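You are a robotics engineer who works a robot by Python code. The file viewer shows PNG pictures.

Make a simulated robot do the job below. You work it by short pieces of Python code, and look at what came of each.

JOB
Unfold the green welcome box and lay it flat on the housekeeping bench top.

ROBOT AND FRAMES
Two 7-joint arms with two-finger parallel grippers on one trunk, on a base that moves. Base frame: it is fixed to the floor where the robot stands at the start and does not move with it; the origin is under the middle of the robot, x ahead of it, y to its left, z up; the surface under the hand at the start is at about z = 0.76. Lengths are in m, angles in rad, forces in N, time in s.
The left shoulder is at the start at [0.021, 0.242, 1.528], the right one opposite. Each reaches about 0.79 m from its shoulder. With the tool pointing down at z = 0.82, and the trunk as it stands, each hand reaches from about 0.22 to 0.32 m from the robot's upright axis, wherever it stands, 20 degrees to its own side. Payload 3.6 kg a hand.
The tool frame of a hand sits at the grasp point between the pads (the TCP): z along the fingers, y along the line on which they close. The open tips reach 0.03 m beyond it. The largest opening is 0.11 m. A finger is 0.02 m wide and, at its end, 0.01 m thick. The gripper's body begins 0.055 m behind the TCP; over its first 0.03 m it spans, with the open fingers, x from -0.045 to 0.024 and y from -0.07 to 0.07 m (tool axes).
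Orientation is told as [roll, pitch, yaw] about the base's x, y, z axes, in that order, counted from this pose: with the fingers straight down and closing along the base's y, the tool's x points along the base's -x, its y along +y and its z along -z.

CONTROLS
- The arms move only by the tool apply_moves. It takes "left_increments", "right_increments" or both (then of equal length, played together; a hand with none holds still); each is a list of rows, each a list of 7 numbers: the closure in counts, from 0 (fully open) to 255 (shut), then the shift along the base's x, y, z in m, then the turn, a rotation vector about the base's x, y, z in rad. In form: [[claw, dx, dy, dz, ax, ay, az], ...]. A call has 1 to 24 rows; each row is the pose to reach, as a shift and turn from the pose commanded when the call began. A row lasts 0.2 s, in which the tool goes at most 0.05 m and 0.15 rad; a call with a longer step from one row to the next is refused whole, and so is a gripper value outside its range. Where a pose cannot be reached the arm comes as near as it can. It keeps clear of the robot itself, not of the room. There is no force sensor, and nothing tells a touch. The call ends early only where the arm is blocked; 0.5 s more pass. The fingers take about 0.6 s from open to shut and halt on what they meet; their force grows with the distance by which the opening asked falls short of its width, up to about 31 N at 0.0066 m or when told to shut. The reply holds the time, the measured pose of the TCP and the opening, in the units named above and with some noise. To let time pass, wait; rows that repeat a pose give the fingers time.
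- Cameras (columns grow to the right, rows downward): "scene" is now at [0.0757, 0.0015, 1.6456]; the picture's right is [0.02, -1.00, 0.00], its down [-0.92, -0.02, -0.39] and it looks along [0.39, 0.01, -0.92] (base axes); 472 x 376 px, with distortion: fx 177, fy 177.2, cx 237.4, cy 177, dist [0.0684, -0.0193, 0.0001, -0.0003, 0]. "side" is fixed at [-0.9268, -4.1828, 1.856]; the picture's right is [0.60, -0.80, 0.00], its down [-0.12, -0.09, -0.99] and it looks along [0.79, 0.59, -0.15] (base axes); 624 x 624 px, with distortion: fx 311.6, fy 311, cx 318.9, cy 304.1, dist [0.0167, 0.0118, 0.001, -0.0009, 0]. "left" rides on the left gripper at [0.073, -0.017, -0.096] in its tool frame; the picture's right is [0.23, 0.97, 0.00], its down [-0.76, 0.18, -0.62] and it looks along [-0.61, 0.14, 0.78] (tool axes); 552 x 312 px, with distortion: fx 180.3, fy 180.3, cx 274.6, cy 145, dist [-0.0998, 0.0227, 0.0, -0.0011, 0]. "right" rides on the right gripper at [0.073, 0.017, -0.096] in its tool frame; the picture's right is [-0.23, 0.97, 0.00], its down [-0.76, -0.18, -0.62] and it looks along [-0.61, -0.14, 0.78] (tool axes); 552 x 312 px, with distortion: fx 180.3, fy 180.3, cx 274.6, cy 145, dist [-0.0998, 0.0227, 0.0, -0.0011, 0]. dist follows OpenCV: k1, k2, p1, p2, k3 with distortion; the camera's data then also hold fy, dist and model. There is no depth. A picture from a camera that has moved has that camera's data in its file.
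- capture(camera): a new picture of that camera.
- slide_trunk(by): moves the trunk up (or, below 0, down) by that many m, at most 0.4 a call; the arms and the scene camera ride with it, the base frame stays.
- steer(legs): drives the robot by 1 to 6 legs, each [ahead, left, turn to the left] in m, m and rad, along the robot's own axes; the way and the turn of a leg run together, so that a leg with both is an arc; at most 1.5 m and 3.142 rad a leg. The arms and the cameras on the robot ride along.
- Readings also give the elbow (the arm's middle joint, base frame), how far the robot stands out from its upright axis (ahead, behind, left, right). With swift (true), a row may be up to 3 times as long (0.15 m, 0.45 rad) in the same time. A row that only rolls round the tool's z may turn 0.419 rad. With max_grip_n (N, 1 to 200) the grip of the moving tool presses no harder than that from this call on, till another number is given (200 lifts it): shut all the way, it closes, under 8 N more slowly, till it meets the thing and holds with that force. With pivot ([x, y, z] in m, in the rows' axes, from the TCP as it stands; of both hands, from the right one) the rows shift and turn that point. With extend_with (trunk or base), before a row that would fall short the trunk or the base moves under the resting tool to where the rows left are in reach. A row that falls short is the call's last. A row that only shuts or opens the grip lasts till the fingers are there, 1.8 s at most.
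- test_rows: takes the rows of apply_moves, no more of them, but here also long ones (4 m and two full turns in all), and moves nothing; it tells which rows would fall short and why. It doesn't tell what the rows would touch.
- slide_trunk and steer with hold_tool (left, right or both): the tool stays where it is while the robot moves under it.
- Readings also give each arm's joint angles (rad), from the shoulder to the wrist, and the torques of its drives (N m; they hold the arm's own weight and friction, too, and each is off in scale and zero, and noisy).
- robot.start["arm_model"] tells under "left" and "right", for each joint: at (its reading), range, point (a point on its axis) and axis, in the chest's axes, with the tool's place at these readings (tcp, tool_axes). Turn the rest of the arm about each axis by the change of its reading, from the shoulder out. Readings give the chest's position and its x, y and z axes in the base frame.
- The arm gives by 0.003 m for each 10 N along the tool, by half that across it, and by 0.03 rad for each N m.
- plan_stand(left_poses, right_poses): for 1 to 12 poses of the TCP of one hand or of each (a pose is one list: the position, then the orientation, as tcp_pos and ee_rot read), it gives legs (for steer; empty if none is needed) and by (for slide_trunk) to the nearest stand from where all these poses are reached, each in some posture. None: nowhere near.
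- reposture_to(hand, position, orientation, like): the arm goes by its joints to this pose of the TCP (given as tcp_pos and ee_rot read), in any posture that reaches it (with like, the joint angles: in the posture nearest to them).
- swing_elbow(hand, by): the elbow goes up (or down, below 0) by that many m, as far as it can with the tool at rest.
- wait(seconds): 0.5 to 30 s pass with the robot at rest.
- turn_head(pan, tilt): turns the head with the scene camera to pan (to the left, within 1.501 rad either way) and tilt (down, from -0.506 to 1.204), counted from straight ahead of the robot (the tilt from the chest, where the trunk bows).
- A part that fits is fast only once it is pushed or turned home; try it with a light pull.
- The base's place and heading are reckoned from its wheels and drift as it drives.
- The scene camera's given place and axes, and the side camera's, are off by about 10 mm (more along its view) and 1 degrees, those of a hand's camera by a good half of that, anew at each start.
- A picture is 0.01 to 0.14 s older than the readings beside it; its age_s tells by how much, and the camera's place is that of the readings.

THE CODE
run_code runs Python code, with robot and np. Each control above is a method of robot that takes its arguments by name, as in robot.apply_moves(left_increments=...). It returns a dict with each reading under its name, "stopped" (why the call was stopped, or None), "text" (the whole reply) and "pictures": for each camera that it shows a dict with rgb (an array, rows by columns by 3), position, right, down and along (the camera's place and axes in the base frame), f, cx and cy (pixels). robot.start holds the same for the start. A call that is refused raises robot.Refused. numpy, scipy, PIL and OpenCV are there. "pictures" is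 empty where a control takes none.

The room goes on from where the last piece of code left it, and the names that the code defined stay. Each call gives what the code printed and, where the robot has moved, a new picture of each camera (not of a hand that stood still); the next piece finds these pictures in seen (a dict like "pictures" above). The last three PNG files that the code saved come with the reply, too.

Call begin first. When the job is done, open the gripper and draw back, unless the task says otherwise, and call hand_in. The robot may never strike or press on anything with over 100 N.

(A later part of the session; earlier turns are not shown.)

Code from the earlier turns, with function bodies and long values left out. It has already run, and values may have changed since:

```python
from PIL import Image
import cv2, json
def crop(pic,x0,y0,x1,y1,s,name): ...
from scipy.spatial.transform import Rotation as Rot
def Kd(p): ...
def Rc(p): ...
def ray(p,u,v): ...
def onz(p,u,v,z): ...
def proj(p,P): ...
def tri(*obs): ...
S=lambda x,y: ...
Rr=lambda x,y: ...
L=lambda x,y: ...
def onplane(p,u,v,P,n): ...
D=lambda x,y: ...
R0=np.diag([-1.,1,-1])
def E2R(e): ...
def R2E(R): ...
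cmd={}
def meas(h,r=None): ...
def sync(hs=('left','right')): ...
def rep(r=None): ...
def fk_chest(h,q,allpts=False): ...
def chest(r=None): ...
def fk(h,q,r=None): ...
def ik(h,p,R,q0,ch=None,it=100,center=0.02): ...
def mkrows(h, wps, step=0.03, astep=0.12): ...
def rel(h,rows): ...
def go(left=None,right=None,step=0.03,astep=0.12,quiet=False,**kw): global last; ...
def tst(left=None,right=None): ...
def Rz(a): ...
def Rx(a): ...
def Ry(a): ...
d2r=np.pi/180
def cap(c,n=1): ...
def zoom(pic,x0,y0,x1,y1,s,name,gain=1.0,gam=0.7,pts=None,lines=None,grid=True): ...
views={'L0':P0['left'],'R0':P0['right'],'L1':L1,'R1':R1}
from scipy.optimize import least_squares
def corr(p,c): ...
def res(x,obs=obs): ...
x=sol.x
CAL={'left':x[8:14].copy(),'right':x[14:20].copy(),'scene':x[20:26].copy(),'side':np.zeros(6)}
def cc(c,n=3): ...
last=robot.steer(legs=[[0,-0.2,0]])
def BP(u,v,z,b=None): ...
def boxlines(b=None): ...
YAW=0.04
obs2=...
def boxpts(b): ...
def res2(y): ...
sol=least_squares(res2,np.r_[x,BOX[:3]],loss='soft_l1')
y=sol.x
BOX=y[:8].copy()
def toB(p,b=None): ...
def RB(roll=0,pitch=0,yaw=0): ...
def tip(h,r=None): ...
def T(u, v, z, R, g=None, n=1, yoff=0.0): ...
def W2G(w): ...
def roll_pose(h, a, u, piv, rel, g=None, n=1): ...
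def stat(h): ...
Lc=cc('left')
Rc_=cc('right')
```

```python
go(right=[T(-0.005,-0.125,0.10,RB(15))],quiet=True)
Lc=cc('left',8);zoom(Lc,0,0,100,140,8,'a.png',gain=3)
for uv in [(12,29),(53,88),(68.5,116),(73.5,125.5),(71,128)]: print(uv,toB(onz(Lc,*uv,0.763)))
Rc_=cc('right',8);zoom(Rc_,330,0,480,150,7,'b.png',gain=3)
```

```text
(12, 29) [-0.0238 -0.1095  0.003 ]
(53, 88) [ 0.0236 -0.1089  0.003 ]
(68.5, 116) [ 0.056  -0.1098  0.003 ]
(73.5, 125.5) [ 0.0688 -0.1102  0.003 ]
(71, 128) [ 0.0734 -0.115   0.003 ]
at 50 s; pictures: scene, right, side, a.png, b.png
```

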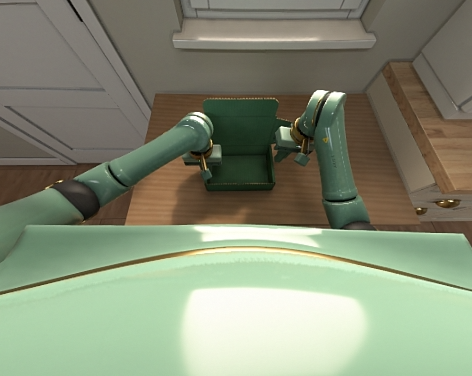

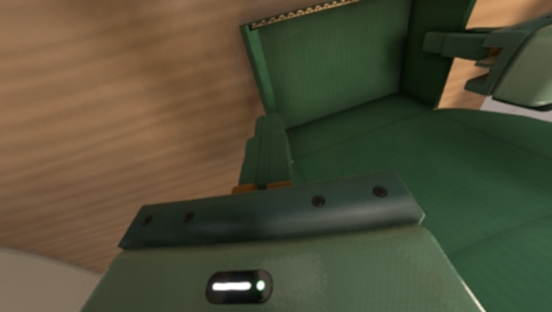

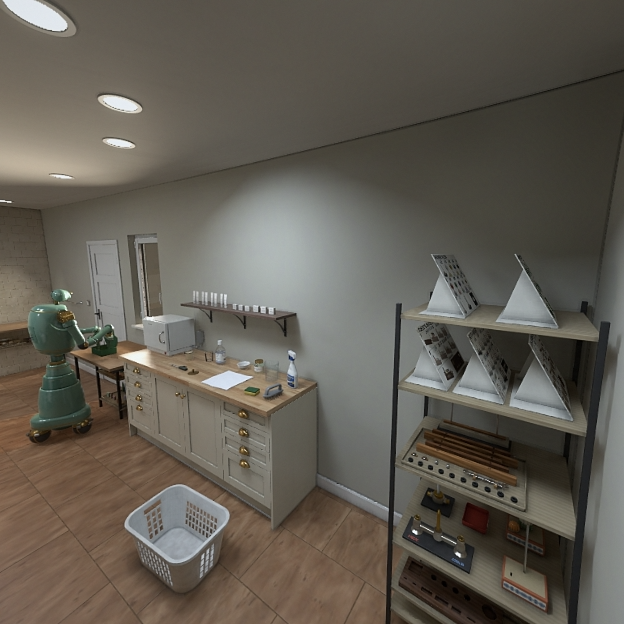

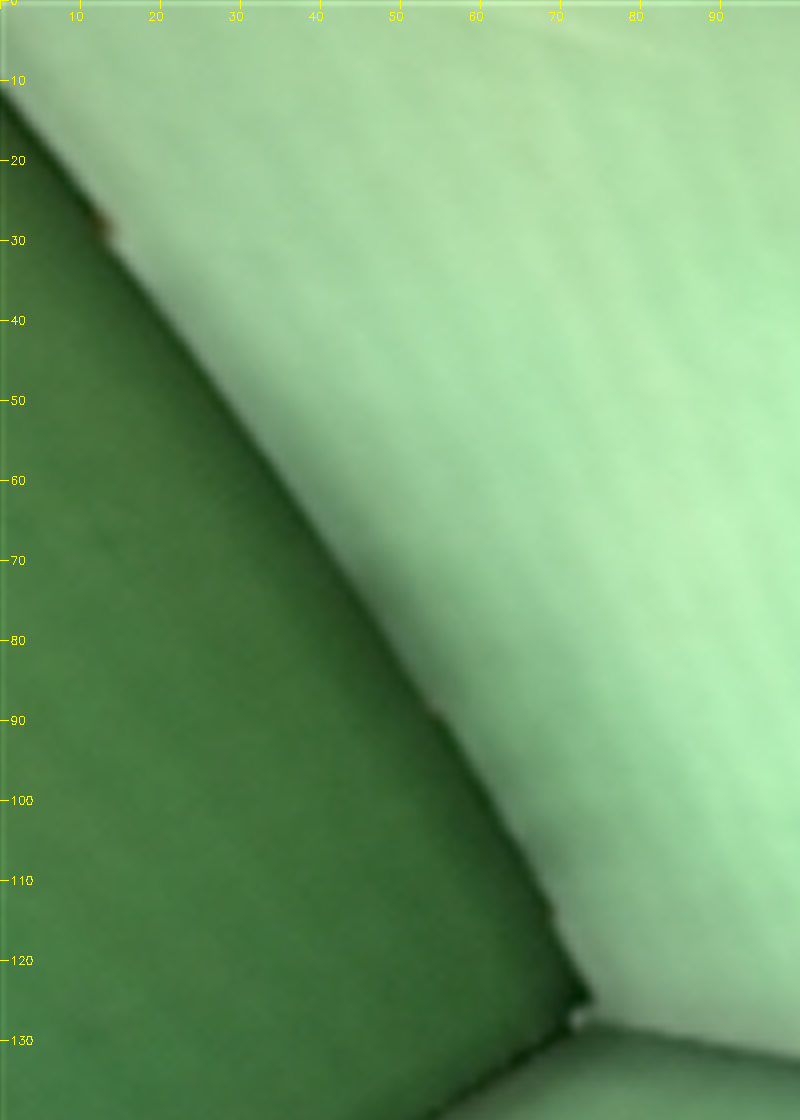

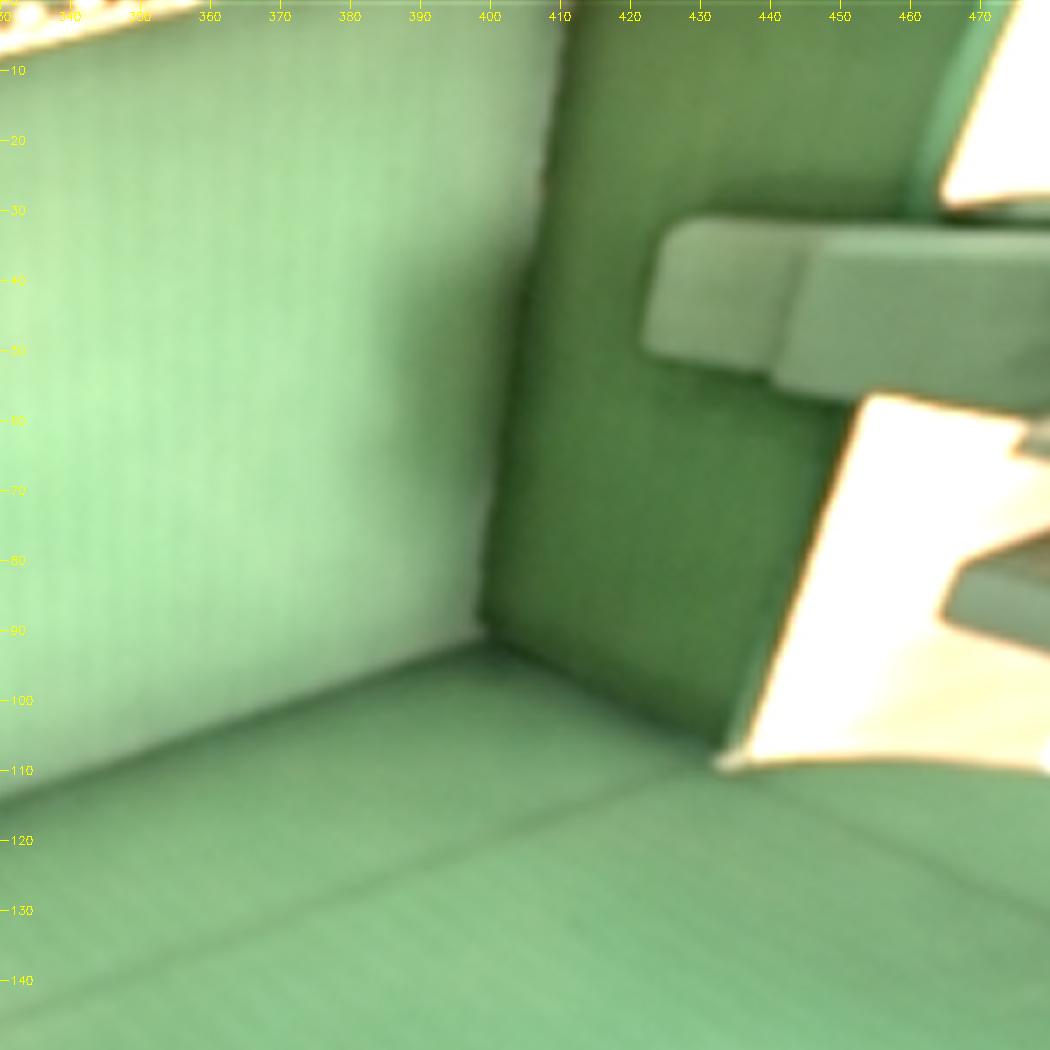

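```python
def tile(ims,name,cols=3):
    h=max(i.shape[0] for i in ims);w=max(i.shape[1] for i in ims);rows=(len(ims)+cols-1)//cols
    out=np.zeros((rows*h,cols*w,3),np.uint8)
    for k,i in enumerate(ims): out[k//cols*h:k//cols*h+i.shape[0],k%cols*w:k%cols*w+i.shape[1]]=i
    Image.fromarray(out).save(name)
def zarr(pic,box,s,gain=2,label='',**k):
    zoom(pic,*box,s,'/tmp/_z.jpg',gain=gain,**k);a=np.array(Image.open('/tmp/_z.jpg'));cv2.putText(a,label,(40,45),0,0.7,(255,0,0),2);return a
go(right=[T(-0.005,-0.113,0.085,RB(),W2G(0.025)),T(-0.005,-0.113,0.0605,RB(),None,3)],quiet=True);stat('right')
go(right=[(None,None,255)],quiet=True);stat('right')
imsL=[];imsR=[]
for a in (0,6,12,18,24,30):
    w=0.009*np.cos(a*d2r)+0.012*np.sin(a*d2r)
    go(right=[roll_pose('right',a,-0.005,(-0.1178-a*0.00005,0.0605),(w/2,0),None,2)],quiet=True);stat('right')
    imsL.append(zarr(cc('left',2),(0,0,120,185),2.8,2.5,str(a)));imsR.append(zarr(cc('right',2),(200,0,320,150),3,2,str(a)))
tile(imsL,'a.png');tile(imsR,'b.png')
```

```text
right tip [-0.0053 -0.1121  0.0593] err [-0.3  0.9 -1.2] rot [-0.1 -0.1 -0. ] w 0.0253 tq [10.18 -2.09  0.89  6.54 -0.02  0.1   0.03]
right tip [-0.0048 -0.1156  0.0606] err [ 0.2 -2.6  0.1] rot [-0.2 -0.1 -0. ] w 0.0087 tq [ 8.86 -3.78  0.11  6.36  0.43  0.53  0.02]
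right tip [-0.0051 -0.1154  0.0606] err [-0.1 -2.1  0.1] rot [-0.2 -0.2 -0.1] w 0.0087 tq [ 9.41 -3.68  0.27  6.38  0.53  0.4   0.01]
right tip [-0.0051 -0.1143  0.0613] err [-0.1 -1.3  0.2] rot [ 5.2 -0.4 -0.1] w 0.0089 tq [ 9.33 -4.35  0.2   7.01  0.93  0.7   0.02]
right tip [-0.0051 -0.1126  0.0614] err [-0.1  0.3 -0.3] rot [10.9 -0.2 -0.2] w 0.0097 tq [ 9.38 -4.1  -0.04  7.25  0.96  0.54  0.  ]
right tip [-0.0037 -0.1134  0.0615] err [ 1.3 -0.5 -0.9] rot [17.1 -0.4 -0.1] w 0.0102 tq [ 9.39 -3.94 -0.6   6.77  1.08  0.61  0.04]
right tip [-0.0032 -0.1135  0.062 ] err [ 1.8 -0.4 -1.2] rot [23.3 -0.2 -0. ] w 0.0114 tq [10.25 -3.47 -0.61  6.56  1.02  0.62  0.07]
right tip [-0.0058 -0.1136  0.0648] err [-0.8 -0.2  0.8] rot [29.4 -0.3 -0.2] w 0.0114 tq [ 9.13 -2.22 -0.84  7.05  0.78  0.76  0.08]
at 57 s; pictures: scene, right, side, a.png, b.png
```

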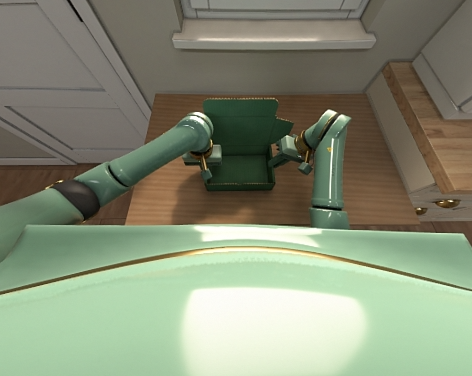

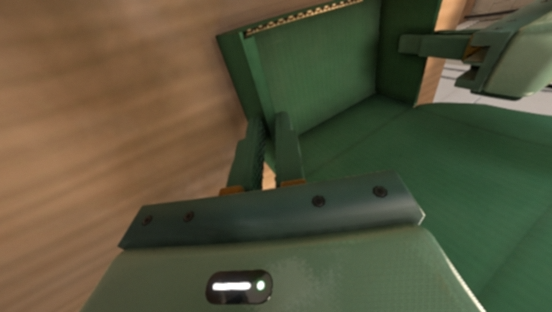

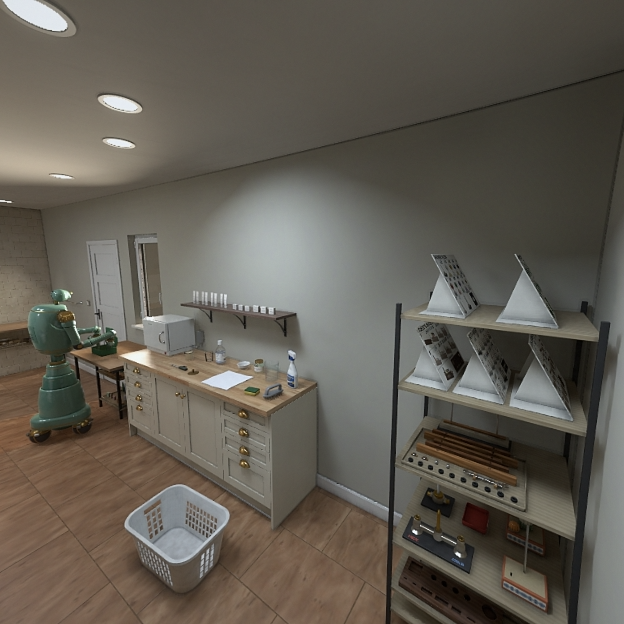

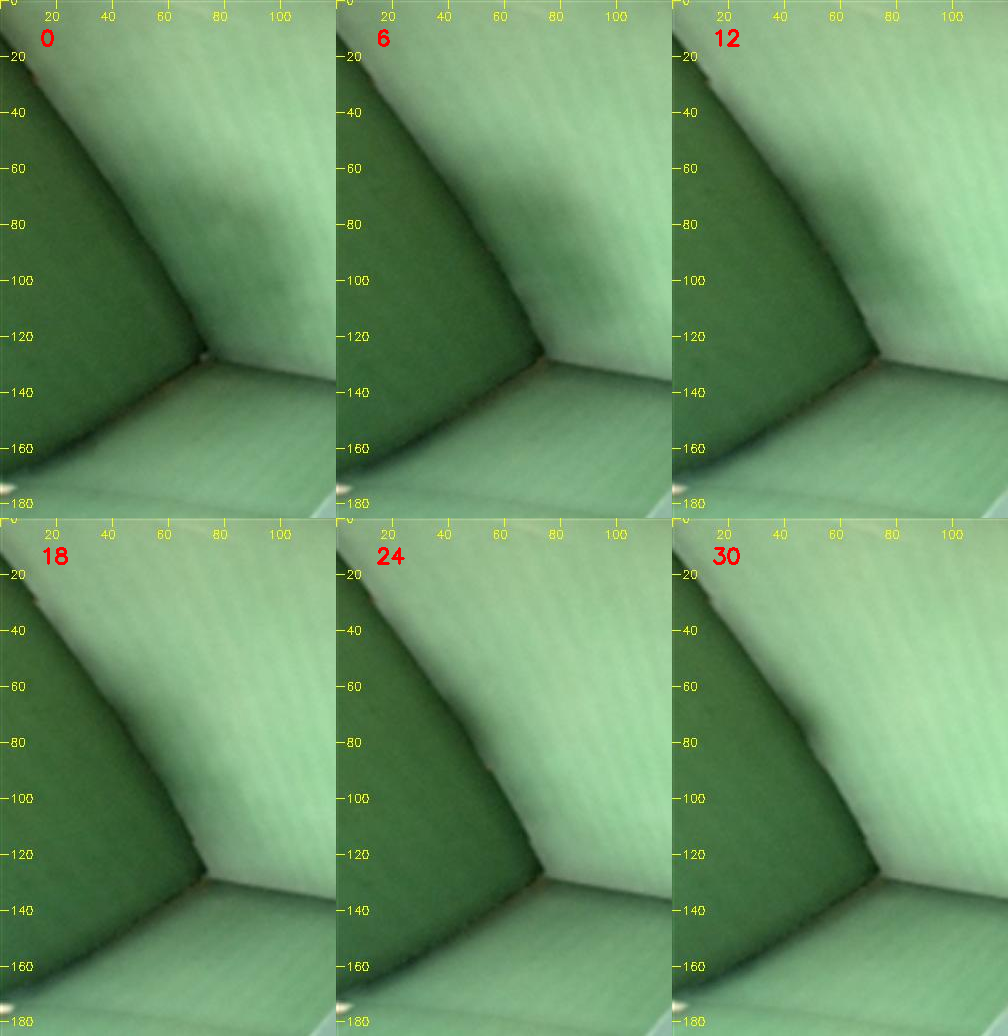

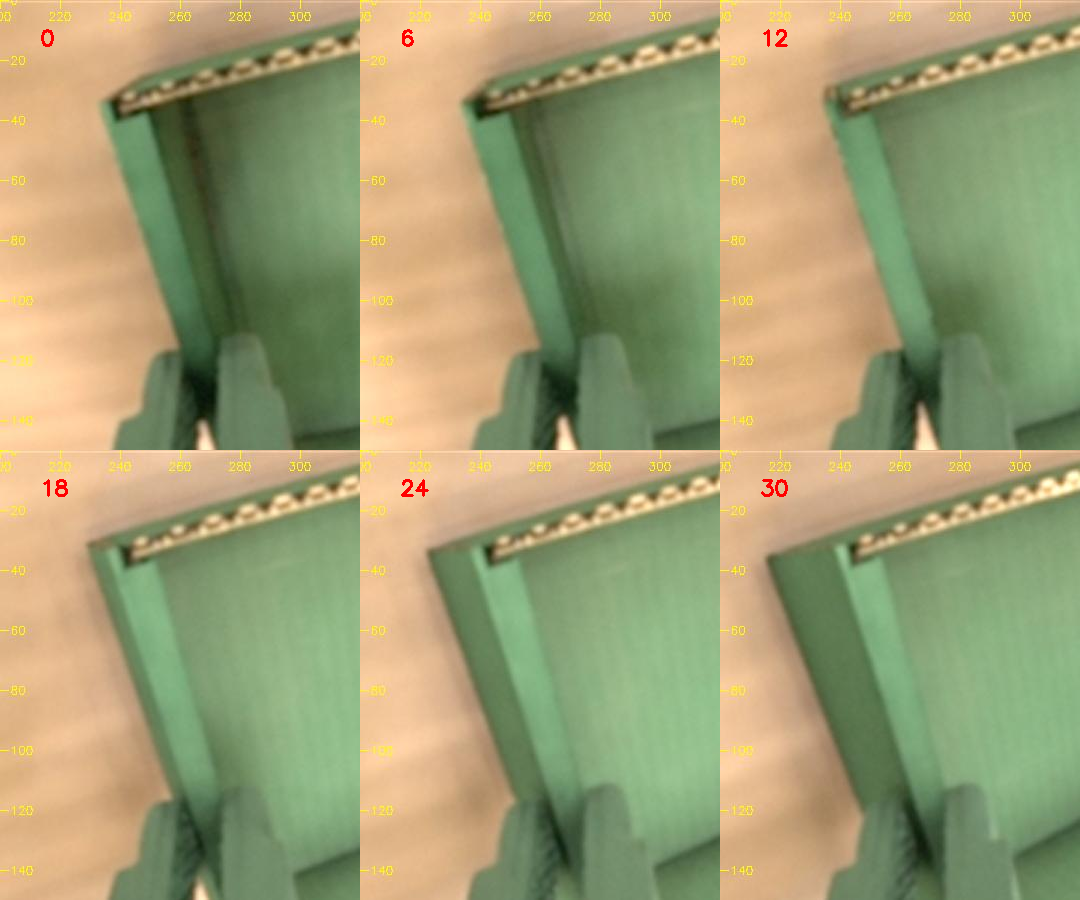

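```python
base={}
def setbase(h):
    base[h]=np.array(last[h+'_joint torques'])
def force(h,b=None):
    # force that the hand puts on the box at the fingertips (box axes)
    p,R,pts,axs=fk(h,last[h+'_joint angles']);pt=p+R[:,2]*0.03
    J=np.cross(axs,pt-pts);tau=np.array(last[h+'_joint torques'])-(base[h] if b is None else b)
    w=np.array([1,1,1,1.3,4,4,4.])
    return Rz(BOX[2]).T@np.linalg.lstsq(J*w[:,None],tau*w,rcond=None)[0]
go(right=[(None,None,W2G(0.03),2)],quiet=True)
go(right=[T(-0.005,-0.1155,0.061,RB(20),None,2)],quiet=True);setbase('right');setbase('left');stat('right');stat('left')
go(right=[(None,None,255)],quiet=True);stat('right');print(force('right'))
imsL=[];imsR=[]
for d in (0,2,4,6,8,10):
    go(right=[T(-0.005,-0.1165-d/1000,0.061,RB(20),None,2)],quiet=True);stat('right');print('   F',force('right'),'L',force('left'),tip('left'))
    imsL.append(zarr(cc('left',2),(0,0,120,185),2.8,2.5,str(d)));imsR.append(zarr(cc('right',2),(200,0,320,150),3,2,str(d)))
    if abs(force('right')[1])>25:break
tile(imsL,'a.png');tile(imsR,'b.png')
```

```text
right tip [-0.004  -0.116   0.0618] err [ 1.  -0.5  0.8] rot [19.8  0.1 -0.2] w 0.0294 tq [ 9.61 -1.54 -0.55  6.64  0.33  0.35  0.03]
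left tip [-0.0128  0.1115  0.0407] err [-2.8 -1.   0.7] rot [-0.1 -0.1 -0.2] w 0.0091 tq [11.4  -0.01  3.67  4.66  0.19 -0.04  0.06]
right tip [-0.0052 -0.1147  0.0618] err [-0.2  0.8  0.8] rot [19.8  0.1 -0.1] w 0.011 tq [ 8.88 -0.38  0.5   6.08 -0.24 -0.08  0.1 ]
[ 0.2938 -2.1286 -2.3227]
right tip [-0.0051 -0.1149  0.0618] err [-0.1  1.6  0.8] rot [19.8  0.1 -0.1] w 0.011 tq [ 9.17  0.23  1.01  6.13 -0.46 -0.31  0.03]
   F [ 0.9007 -3.2699 -2.3666] L [ 0.7133  2.613  -0.4608] [-0.0117  0.1112  0.0404]
right tip [-0.0044 -0.1149  0.0608] err [ 0.6  3.6 -0.2] rot [19.9  0.1 -0.1] w 0.011 tq [ 8.95  2.02  1.75  6.58 -0.78 -0.49 -0.02]
   F [-0.6281 -6.3546 -0.6273] L [ 0.8456  4.2693 -0.5322] [-0.0131  0.1109  0.0405]
right tip [-0.0064 -0.1157  0.0613] err [-1.4  4.8  0.3] rot [20.1  0.  -0. ] w 0.011 tq [ 8.09  3.7   2.65  5.31 -1.67 -1.11 -0.03]
   F [ 0.2406 -8.9467 -5.0792] L [ 0.2314  6.8282 -0.8483] [-0.0122  0.1088  0.0397]
right tip [-0.0052 -0.1172  0.0621] err [-0.2  5.3  1.1] rot [20.4  0.   0.1] w 0.011 tq [ 7.96  4.73  3.5   5.96 -1.96 -1.4   0.  ]
   F [ -0.049  -11.3067  -3.8758] L [ 0.5605  8.6558 -0.7985] [-0.0121  0.1073  0.0396]
right tip [-0.0053 -0.1179  0.0623] err [-0.3  6.6  1.3] rot [20.5  0.1  0.1] w 0.011 tq [ 8.58  6.43  3.9   6.14 -2.5  -1.69  0.06]
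   F [ -0.382  -14.4842  -2.7035] L [ 0.1333 10.7512 -0.0399] [-0.014   0.1077  0.0408]
right tip [-0.0057 -0.1201  0.0629] err [-0.7  6.4  1.9] rot [20.6  0.1  0.1] w 0.011 tq [ 8.54  7.54  4.35  5.61 -2.86 -1.73 -0.03]
   F [ -1.6177 -16.3964  -2.7733] L [-0.0065 12.9849  0.0632] [-0.0124  0.1061  0.0412]
at 63 s; pictures: scene, right, left, side, a.png, b.png
```

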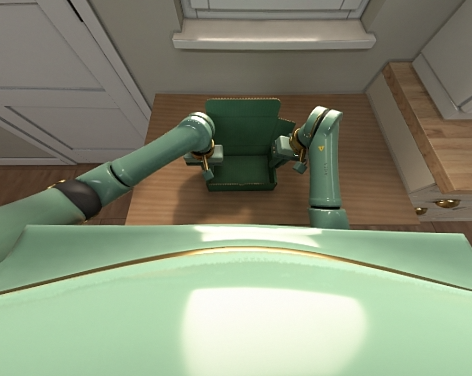

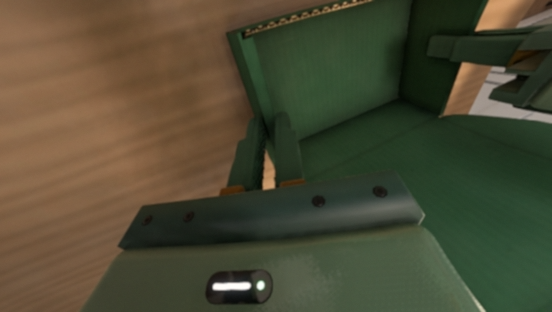

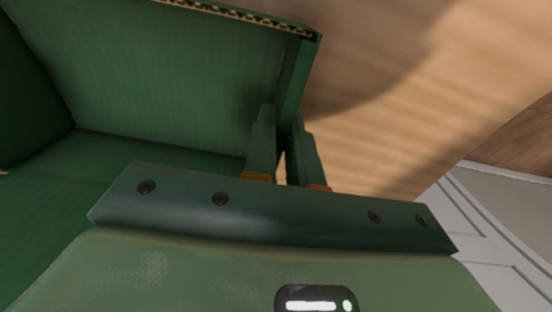

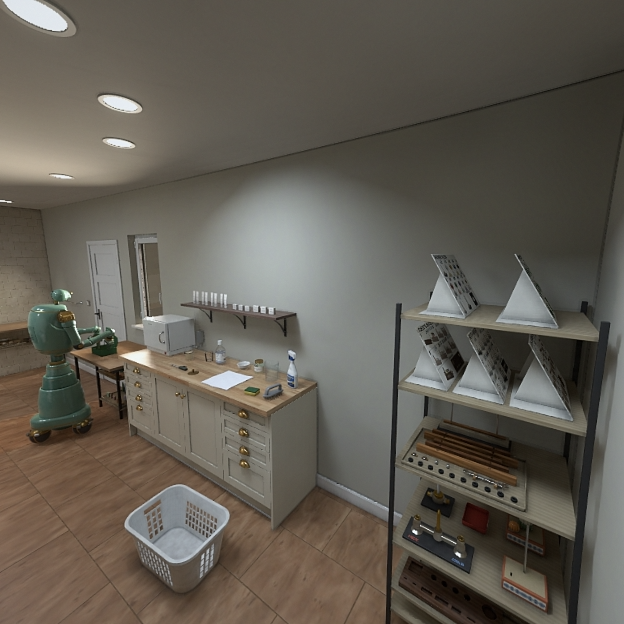

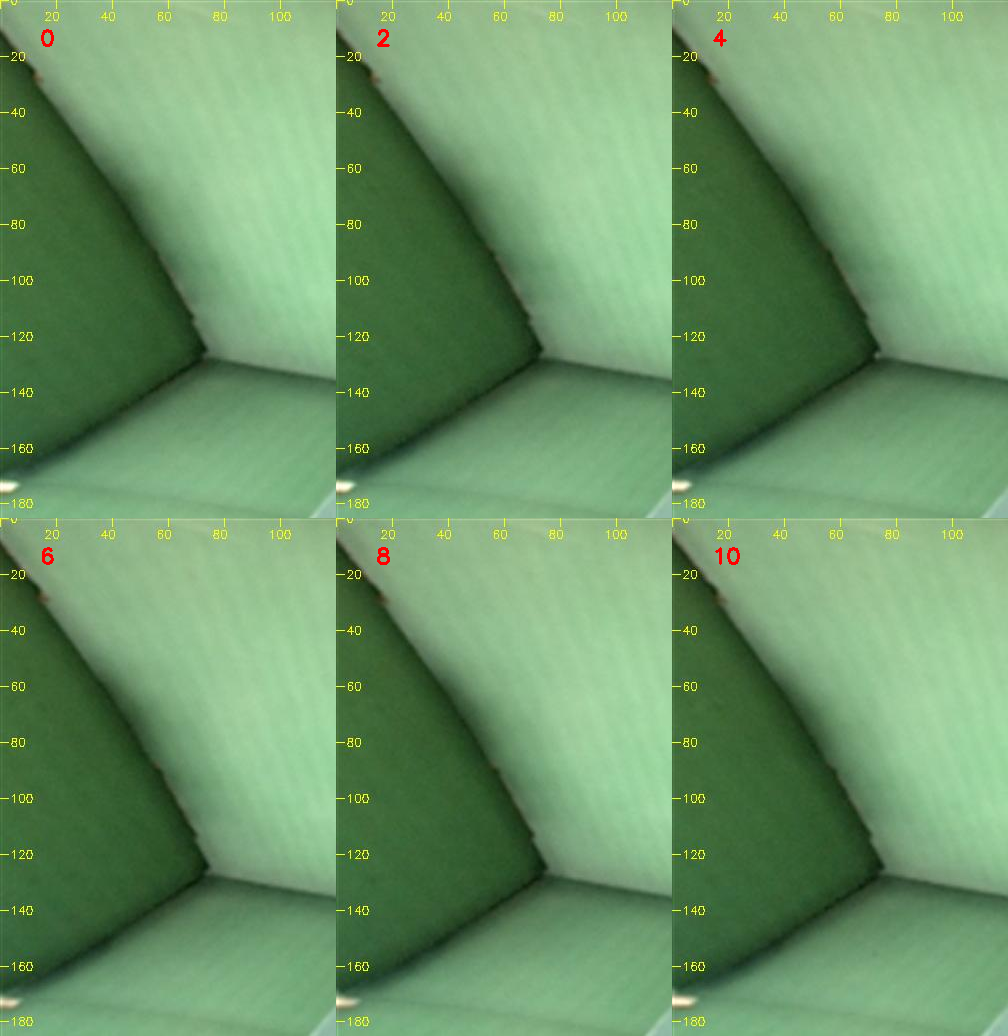

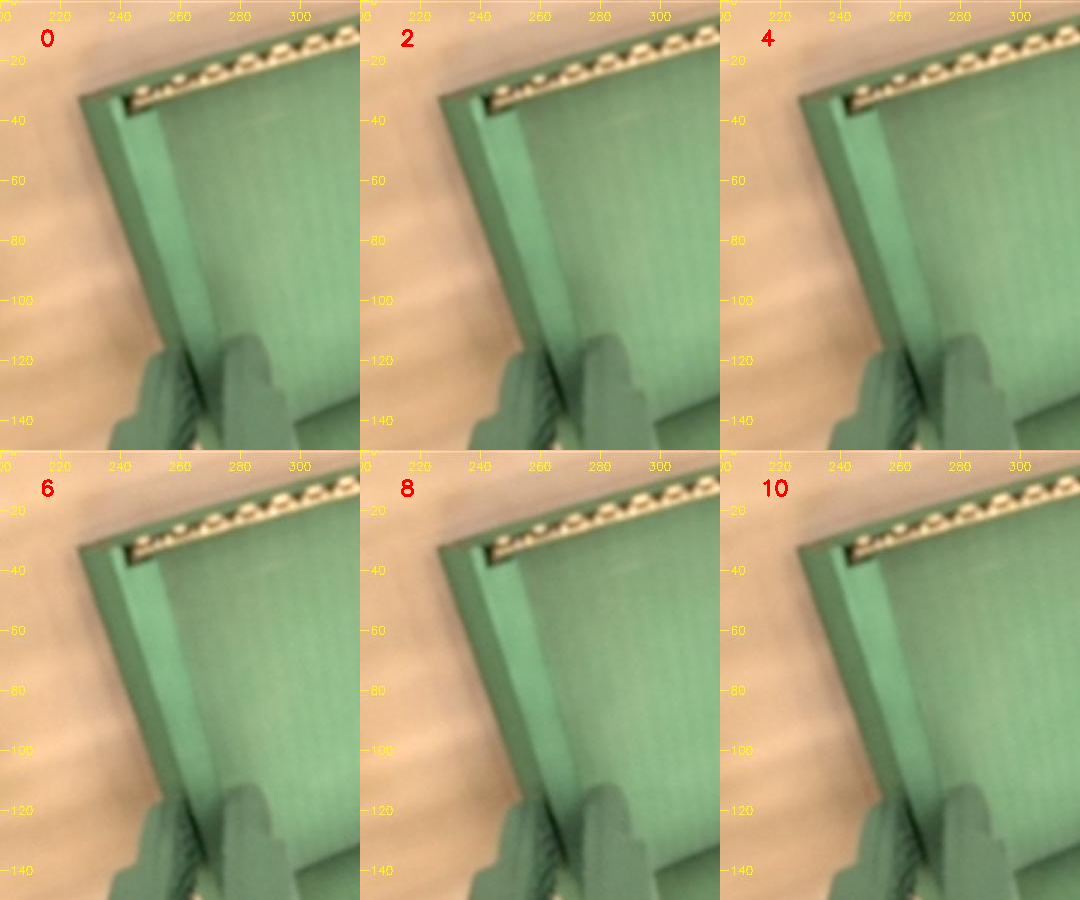

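```python
go(right=[T(-0.005,-0.1155,0.061,RB(20),None,3),T(-0.005,-0.1155,0.061,RB(20),W2G(0.025),3)],quiet=True)
go(right=[T(-0.005,-0.1150,0.059,RB(5),None,2)],quiet=True);setbase('right');setbase('left');stat('right');stat('left')
go(right=[(None,None,255)],quiet=True)
imsL=[];imsR=[]
for d,a in ((0,5),(6,5),(9,8),(10,14),(11,20),(13,26)):
    w=0.009*np.cos(a*d2r)+0.010*np.sin(a*d2r)
    go(right=[roll_pose('right',a,-0.005,(-0.1195-d/1000,0.059),(w/2,0),None,3)],left=[T(-0.01,0.1125+d/1000,0.04,RB(),None,3)],quiet=True);stat('right');print('   F',force('right'),'L',force('left'),tip('left'))
    imsL.append(zarr(cc('left',2),(0,0,120,185),2.8,2.5,str((d,a))));imsR.append(zarr(cc('right',2),(200,0,320,150),3,2,str(d)))
    if abs(force('right')[1])>32:break
tile(imsL,'a.png');tile(imsR,'b.png')
```

```text
right tip [-0.0047 -0.1152  0.0599] err [ 0.3 -0.2  0.9] rot [ 4.8 -0.2 -0.1] w 0.0251 tq [ 9.82 -2.4   0.43  6.42  0.17  0.12  0.04]
left tip [-0.0119  0.1116  0.0391] err [-1.9 -0.9 -0.9] rot [-0.1  0.1 -0.2] w 0.0091 tq [11.25  0.21  3.82  4.65  0.04  0.01  0.03]
right tip [-0.0066 -0.1154  0.0595] err [-1.6 -0.8  0.1] rot [ 4.6 -0.2 -0.1] w 0.0089 tq [ 9.63 -2.56  0.25  7.21  0.03  0.22  0.03]
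   F [-1.7622 -1.0865  2.8092] L [ 0.1686  1.132  -0.1994] [-0.012   0.1114  0.0391]
right tip [-0.0054 -0.1148  0.0595] err [-0.4  5.8  0. ] rot [5.5 0.2 0. ] w 0.009 tq [10.19  5.46  3.92  6.04 -2.56 -1.69 -0.06]
   F [ -0.0135 -14.2573  -0.1064] L [-0.5188 13.8634  0.3672] [-0.0122  0.1115  0.0401]
right tip [-0.0069 -0.114   0.0605] err [-1.9  9.4  0.8] rot [8.8 0.3 0.1] w 0.0097 tq [10.53  7.84  5.72  6.46 -3.64 -2.23 -0.07]
   F [ -1.3368 -20.1986   2.1086] L [ 0.6116 18.8708 -1.2442] [-0.0139  0.1111  0.0422]
right tip [-0.0061 -0.1144  0.0611] err [-1.1  9.7  0.8] rot [14.7  0.   0.1] w 0.0112 tq [10.36  9.53  5.84  6.65 -3.83 -2.3  -0.08]
   F [ -2.6353 -22.2283   2.5675] L [ 0.3412 20.3929 -1.0341] [-0.0118  0.1106  0.0416]
right tip [-0.0055 -0.1135  0.0591] err [-0.5 11.4 -1.9] rot [21.   0.1  0. ] w 0.0118 tq [ 9.29 11.24  6.91  7.78 -4.47 -3.09 -0.13]
   F [ -2.017  -26.0531   1.6338] L [ 0.8709 23.3567 -0.407 ] [-0.0114  0.1116  0.0429]
right tip [-0.0058 -0.115   0.0612] err [-0.8 11.9 -0.6] rot [27.3  0.3  0.3] w 0.0129 tq [ 9.25 13.43  7.94  7.71 -4.79 -3.47 -0.2 ]
   F [ -2.42   -29.3321   1.1214] L [ 0.857  26.5879  0.1232] [-0.0142  0.1103  0.0421]
at 72 s; pictures: scene, right, left, side, a.png, b.png
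```

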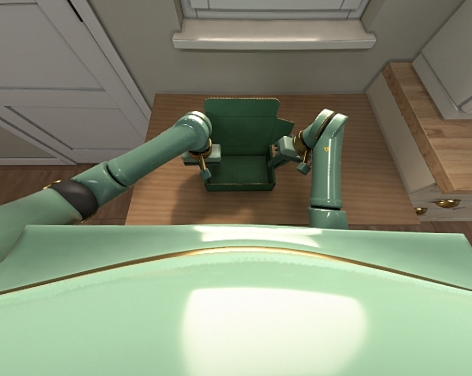

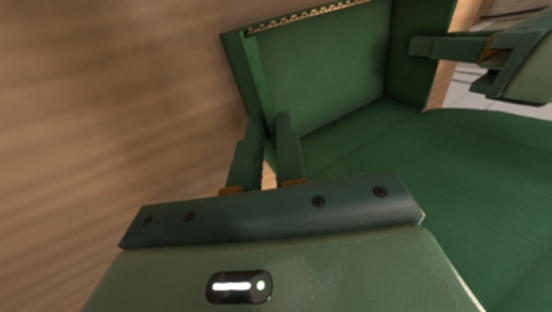

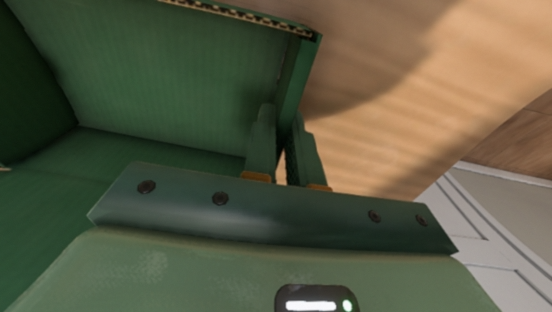

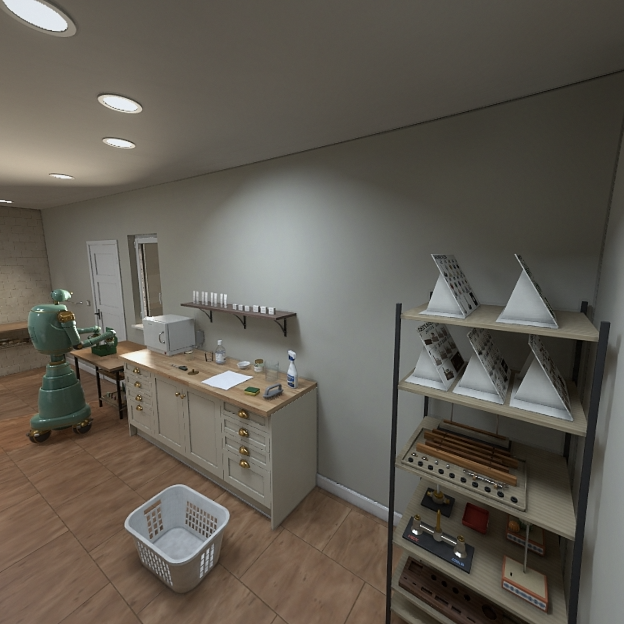

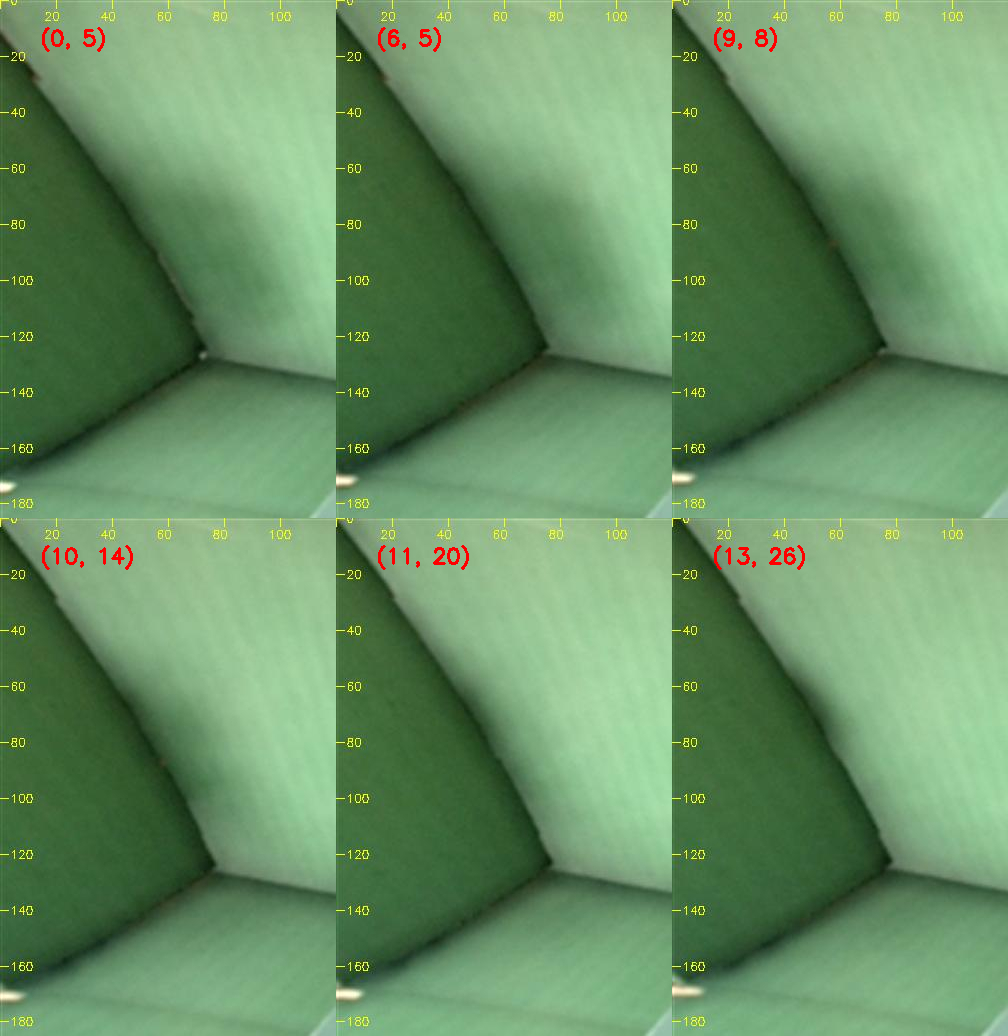

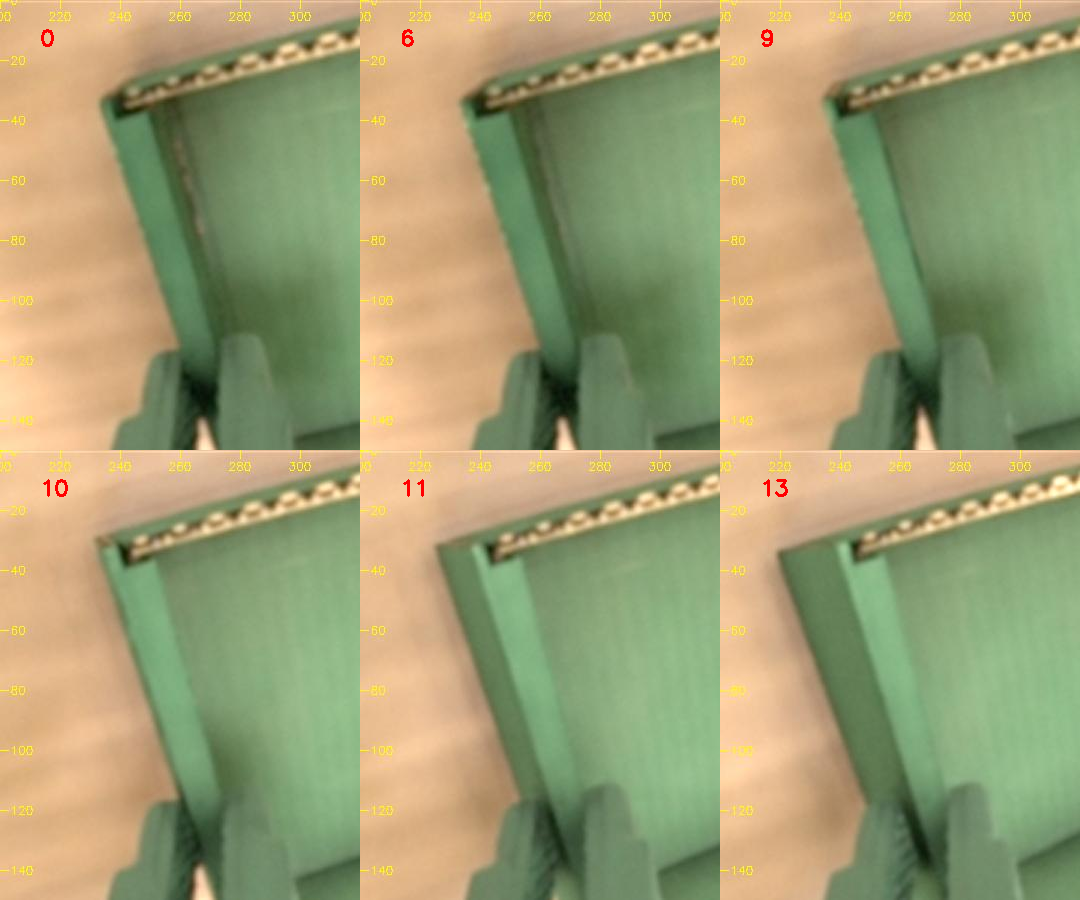

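```python
go(right=[T(-0.005,-0.1145,0.061,RB(24),None,5),(None,None,W2G(0.03),3)],left=[T(-0.01,0.1125,0.04,RB(),None,5)],quiet=True)
go(right=[T(-0.005,-0.135,0.10,RB(15))],quiet=True)
Lc=cc('left',4);zoom(Lc,0,0,120,185,5,'a.png',gain=2.5)
# look at the front right corner from the front and from outside
for pose in [T(-0.075,-0.20,0.02,RB(0,-25,20)),T(-0.06,-0.21,0.02,RB(0,-35,10))]:
    print(ik('right',pose[0],pose[1],last['right_joint angles']),toB(pose[0]+pose[1]@[0.073,0.017,-0.096]))
```

```text
(array([-0.2799, -0.1931,  0.1186,  2.1236,  2.7593,  1.6324,  2.0538]), np.float64(1.3597399555105182e-16), np.float64(2.818457556365398e-16)) [-0.193  -0.2249  0.1033]
(array([-0.3617, -0.1306,  0.0822,  2.1086,  2.8623,  1.2658,  2.3882]), np.float64(0.012185644247634147), np.float64(0.07314850093219195)) [-0.193  -0.2162  0.0813]
at 75 s; pictures: scene, right, side, a.png
```

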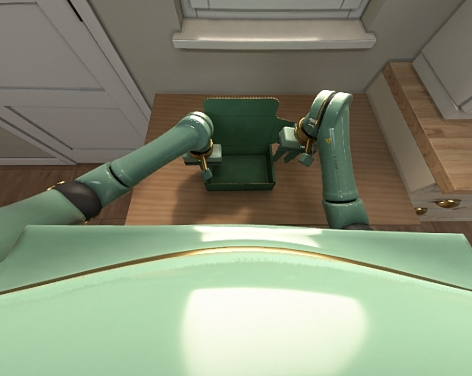

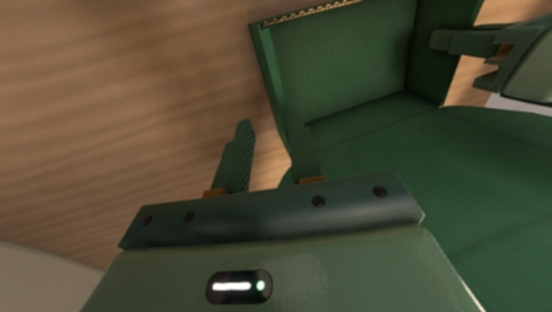

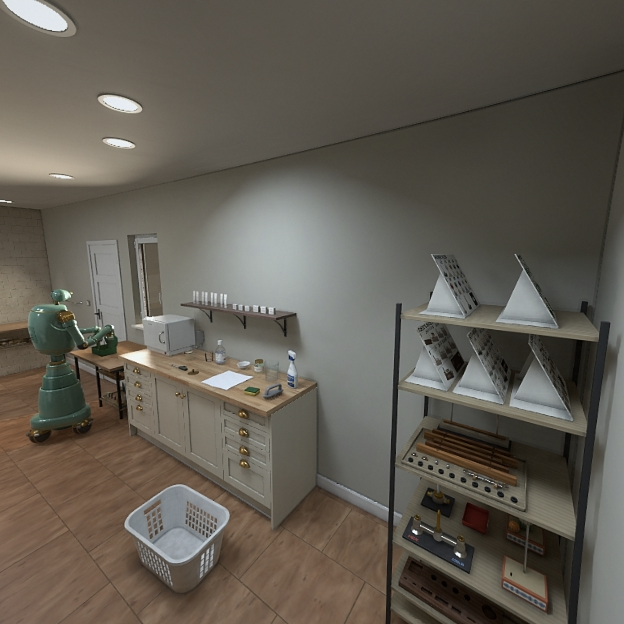

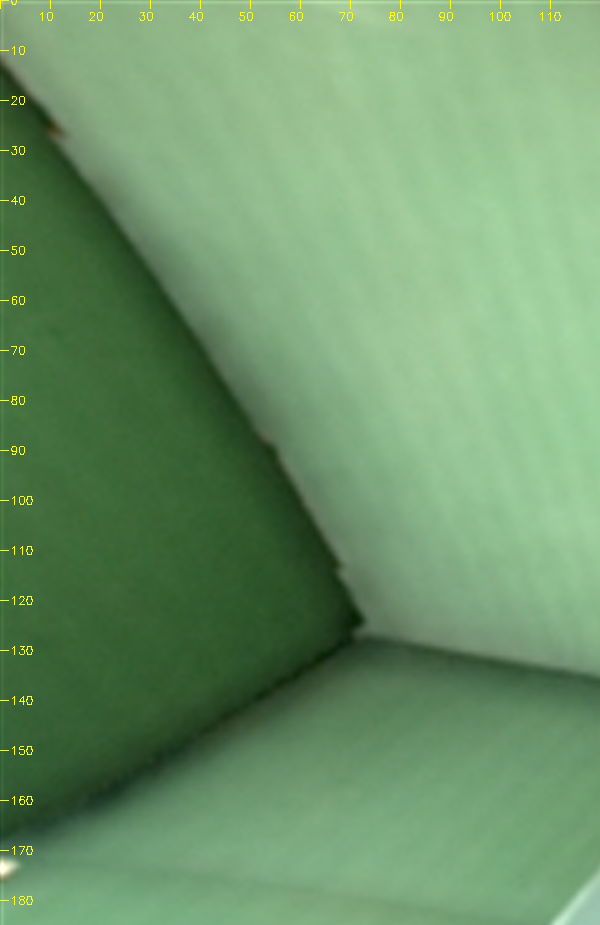

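```python
go(left=[(None,None,W2G(0.035),3),T(-0.01,0.112,0.09,RB()),T(0.005,0.055,0.09,RB(),W2G(0.05)),T(0.005,0.055,0.012,RB())],right=[T(-0.04,-0.13,0.11,RB(0,0,45)),T(-0.07,-0.06,0.10,RB(0,0,90),W2G(0.04))],quiet=True)
go(left=[T(0.005,0.055,0.008,RB(),None,2)],quiet=True)
setbase('left');setbase('right');rep()
for z in (0.005,0.003,0.001,-0.001,-0.003,-0.005):
    go(left=[T(0.005,0.055,z,RB())],quiet=True);print(z,tip('left'),force('left'))
    if force('left')[2]<-22:break
Lc=cc('left');Rc_=cc('right')
zoom(Lc,0,0,400,200,2.6,'a.png',gain=2,lines=boxlines());zoom(Rc_,100,0,500,200,2.6,'b.png',gain=2,lines=boxlines())
```

```text
t 78.6 stopped None
  left [ 0.4089 -0.1457  0.7993] [0.    0.002 0.044] w 0.0503 err [-0.6 -1.8  1.3] elbow [0.2301 0.0843 1.0052] q [ 0.65  0.2  -1.04  1.47  1.22 -1.97  1.65]
  right [ 0.3407 -0.2609  0.8906] [-0.001  0.     1.615] w 0.0403 err [1.4 1.  0.6] elbow [ 0.2047 -0.5011  0.9888] q [ 0.55  0.28 -0.95  1.97  2.66  2.59  1.58]
0.005 [0.0039 0.0552 0.0045] [ 0.287  -0.4497  0.4665]
0.003 [0.0029 0.0529 0.0031] [ 0.5    -0.3907 -0.1169]
0.001 [0.0049 0.0513 0.0034] [ 0.5753 -1.2183 -2.3219]
-0.001 [0.0049 0.0511 0.0033] [  3.5281  -3.0275 -10.5653]
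-0.003 [0.0049 0.0511 0.0033] [  4.1229  -3.7348 -15.0235]
-0.005 [0.0049 0.0511 0.0033] [  5.2723  -4.6856 -18.1416]
at 81 s; pictures: scene, right, left, side, a.png, b.png
```

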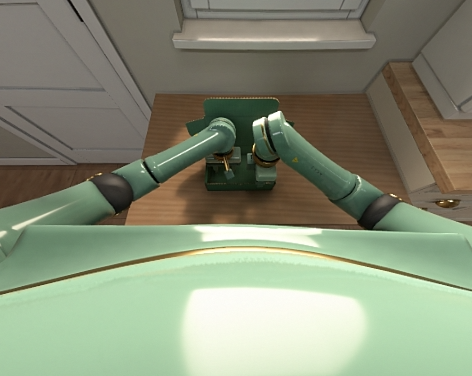

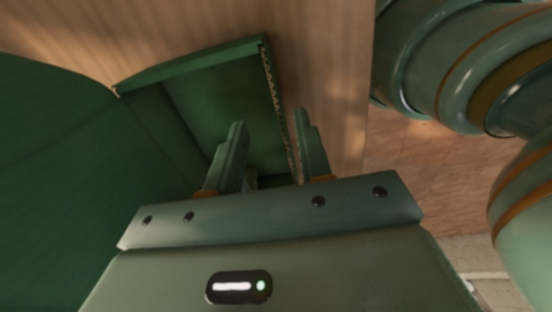

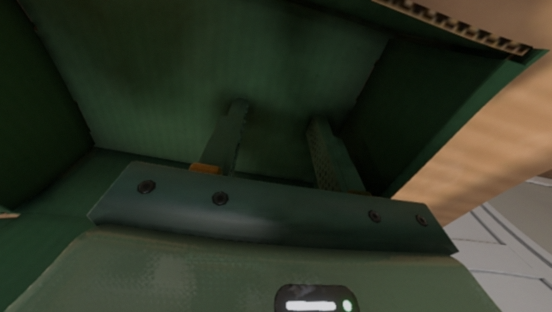

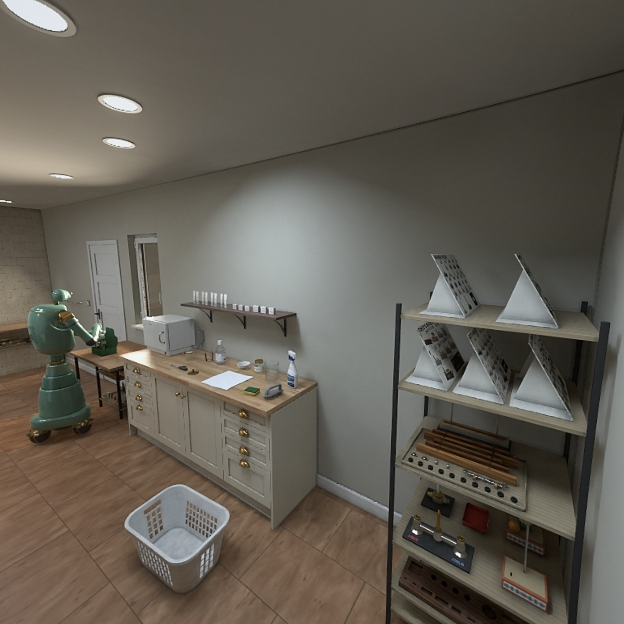

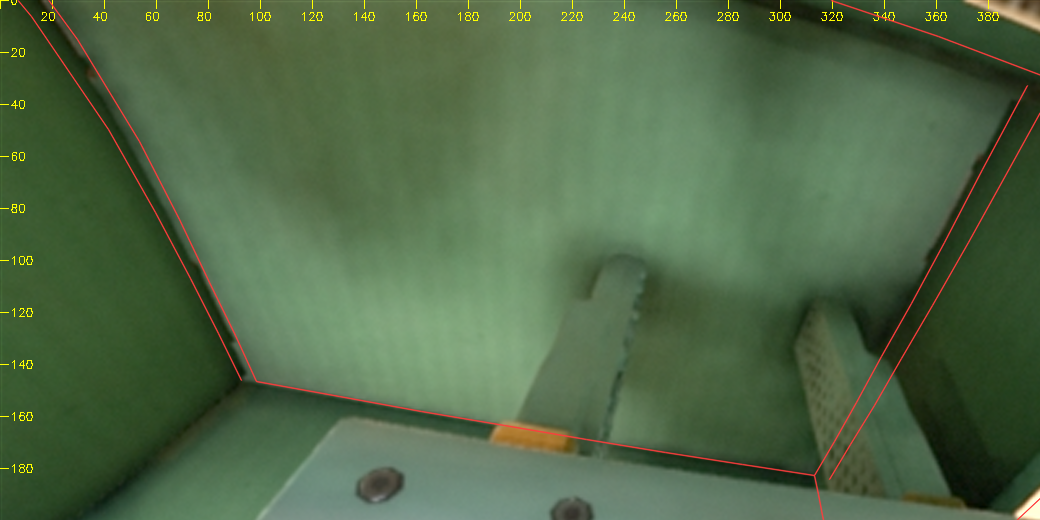

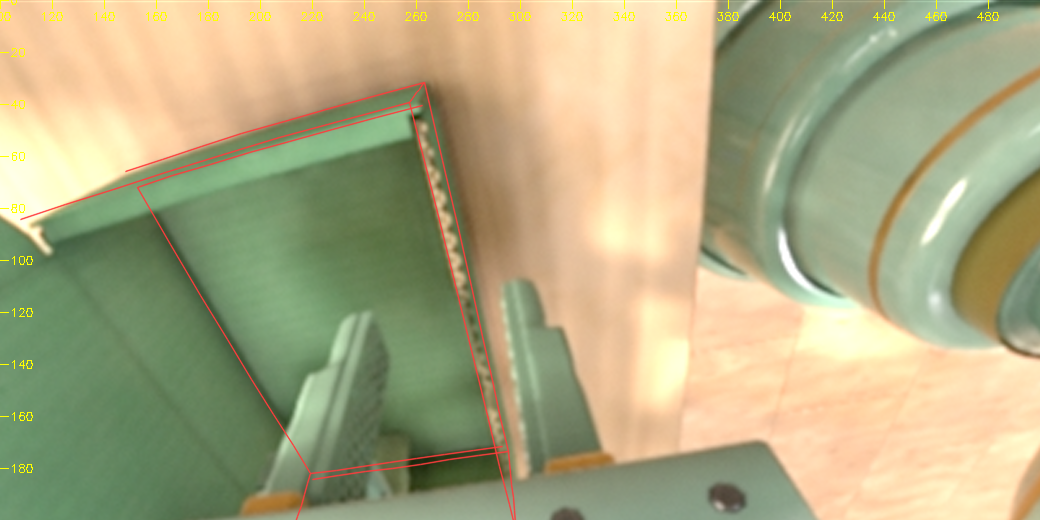

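```python
go(left=[T(0.003,0.056,-0.008,RB())],quiet=True);print(force('left'))
R9=RB(0,0,90)
go(right=[T(-0.085,-0.06,0.061,R9,None,3)],quiet=True);go(right=[T(-0.087,-0.06,0.061,R9,None,2)],quiet=True);setbase('right')
imsR=[]
for d in (90,93,96,99,102,105):
    go(right=[T(-d/1000,-0.06,0.061,R9,None,2)],quiet=True);print(d,tip('right'),force('right'),force('left'),tip('left'))
    imsR.append(zarr(cc('right',2),(190,10,300,120),3.2,2,str(d)))
    if abs(force('right')[0])>12:break
tile(imsR,'b.png')
```

```text
[  1.1217  -3.129  -24.2433]
90 [-0.0898 -0.0601  0.0611] [-0.3471 -0.7091  0.854 ] [  0.8565  -2.5184 -22.8231] [0.0049 0.0511 0.0032]
93 [-0.0927 -0.0583  0.0625] [-0.2392 -0.3723 -0.2742] [  1.0933  -2.6253 -23.0562] [0.0049 0.0511 0.0032]
96 [-0.0966 -0.0607  0.0613] [-0.6534  1.3845 -2.7648] [  1.1761  -2.8263 -23.3034] [0.0049 0.051  0.0032]
99 [-0.0982 -0.0592  0.0619] [-2.1131 -0.5278 -0.2764] [  0.3935  -1.8662 -21.5768] [0.0049 0.051  0.0032]
102 [-0.0995 -0.0601  0.0612] [-5.2569 -0.1043 -3.187 ] [  1.9891  -2.7005 -24.1414] [0.0049 0.051  0.0032]
105 [-0.1006 -0.0607  0.0626] [-6.7945  1.3689 -1.9013] [  2.3959  -1.9553 -23.2414] [0.0039 0.0513 0.0033]
at 89 s; pictures: scene, right, side, b.png
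```

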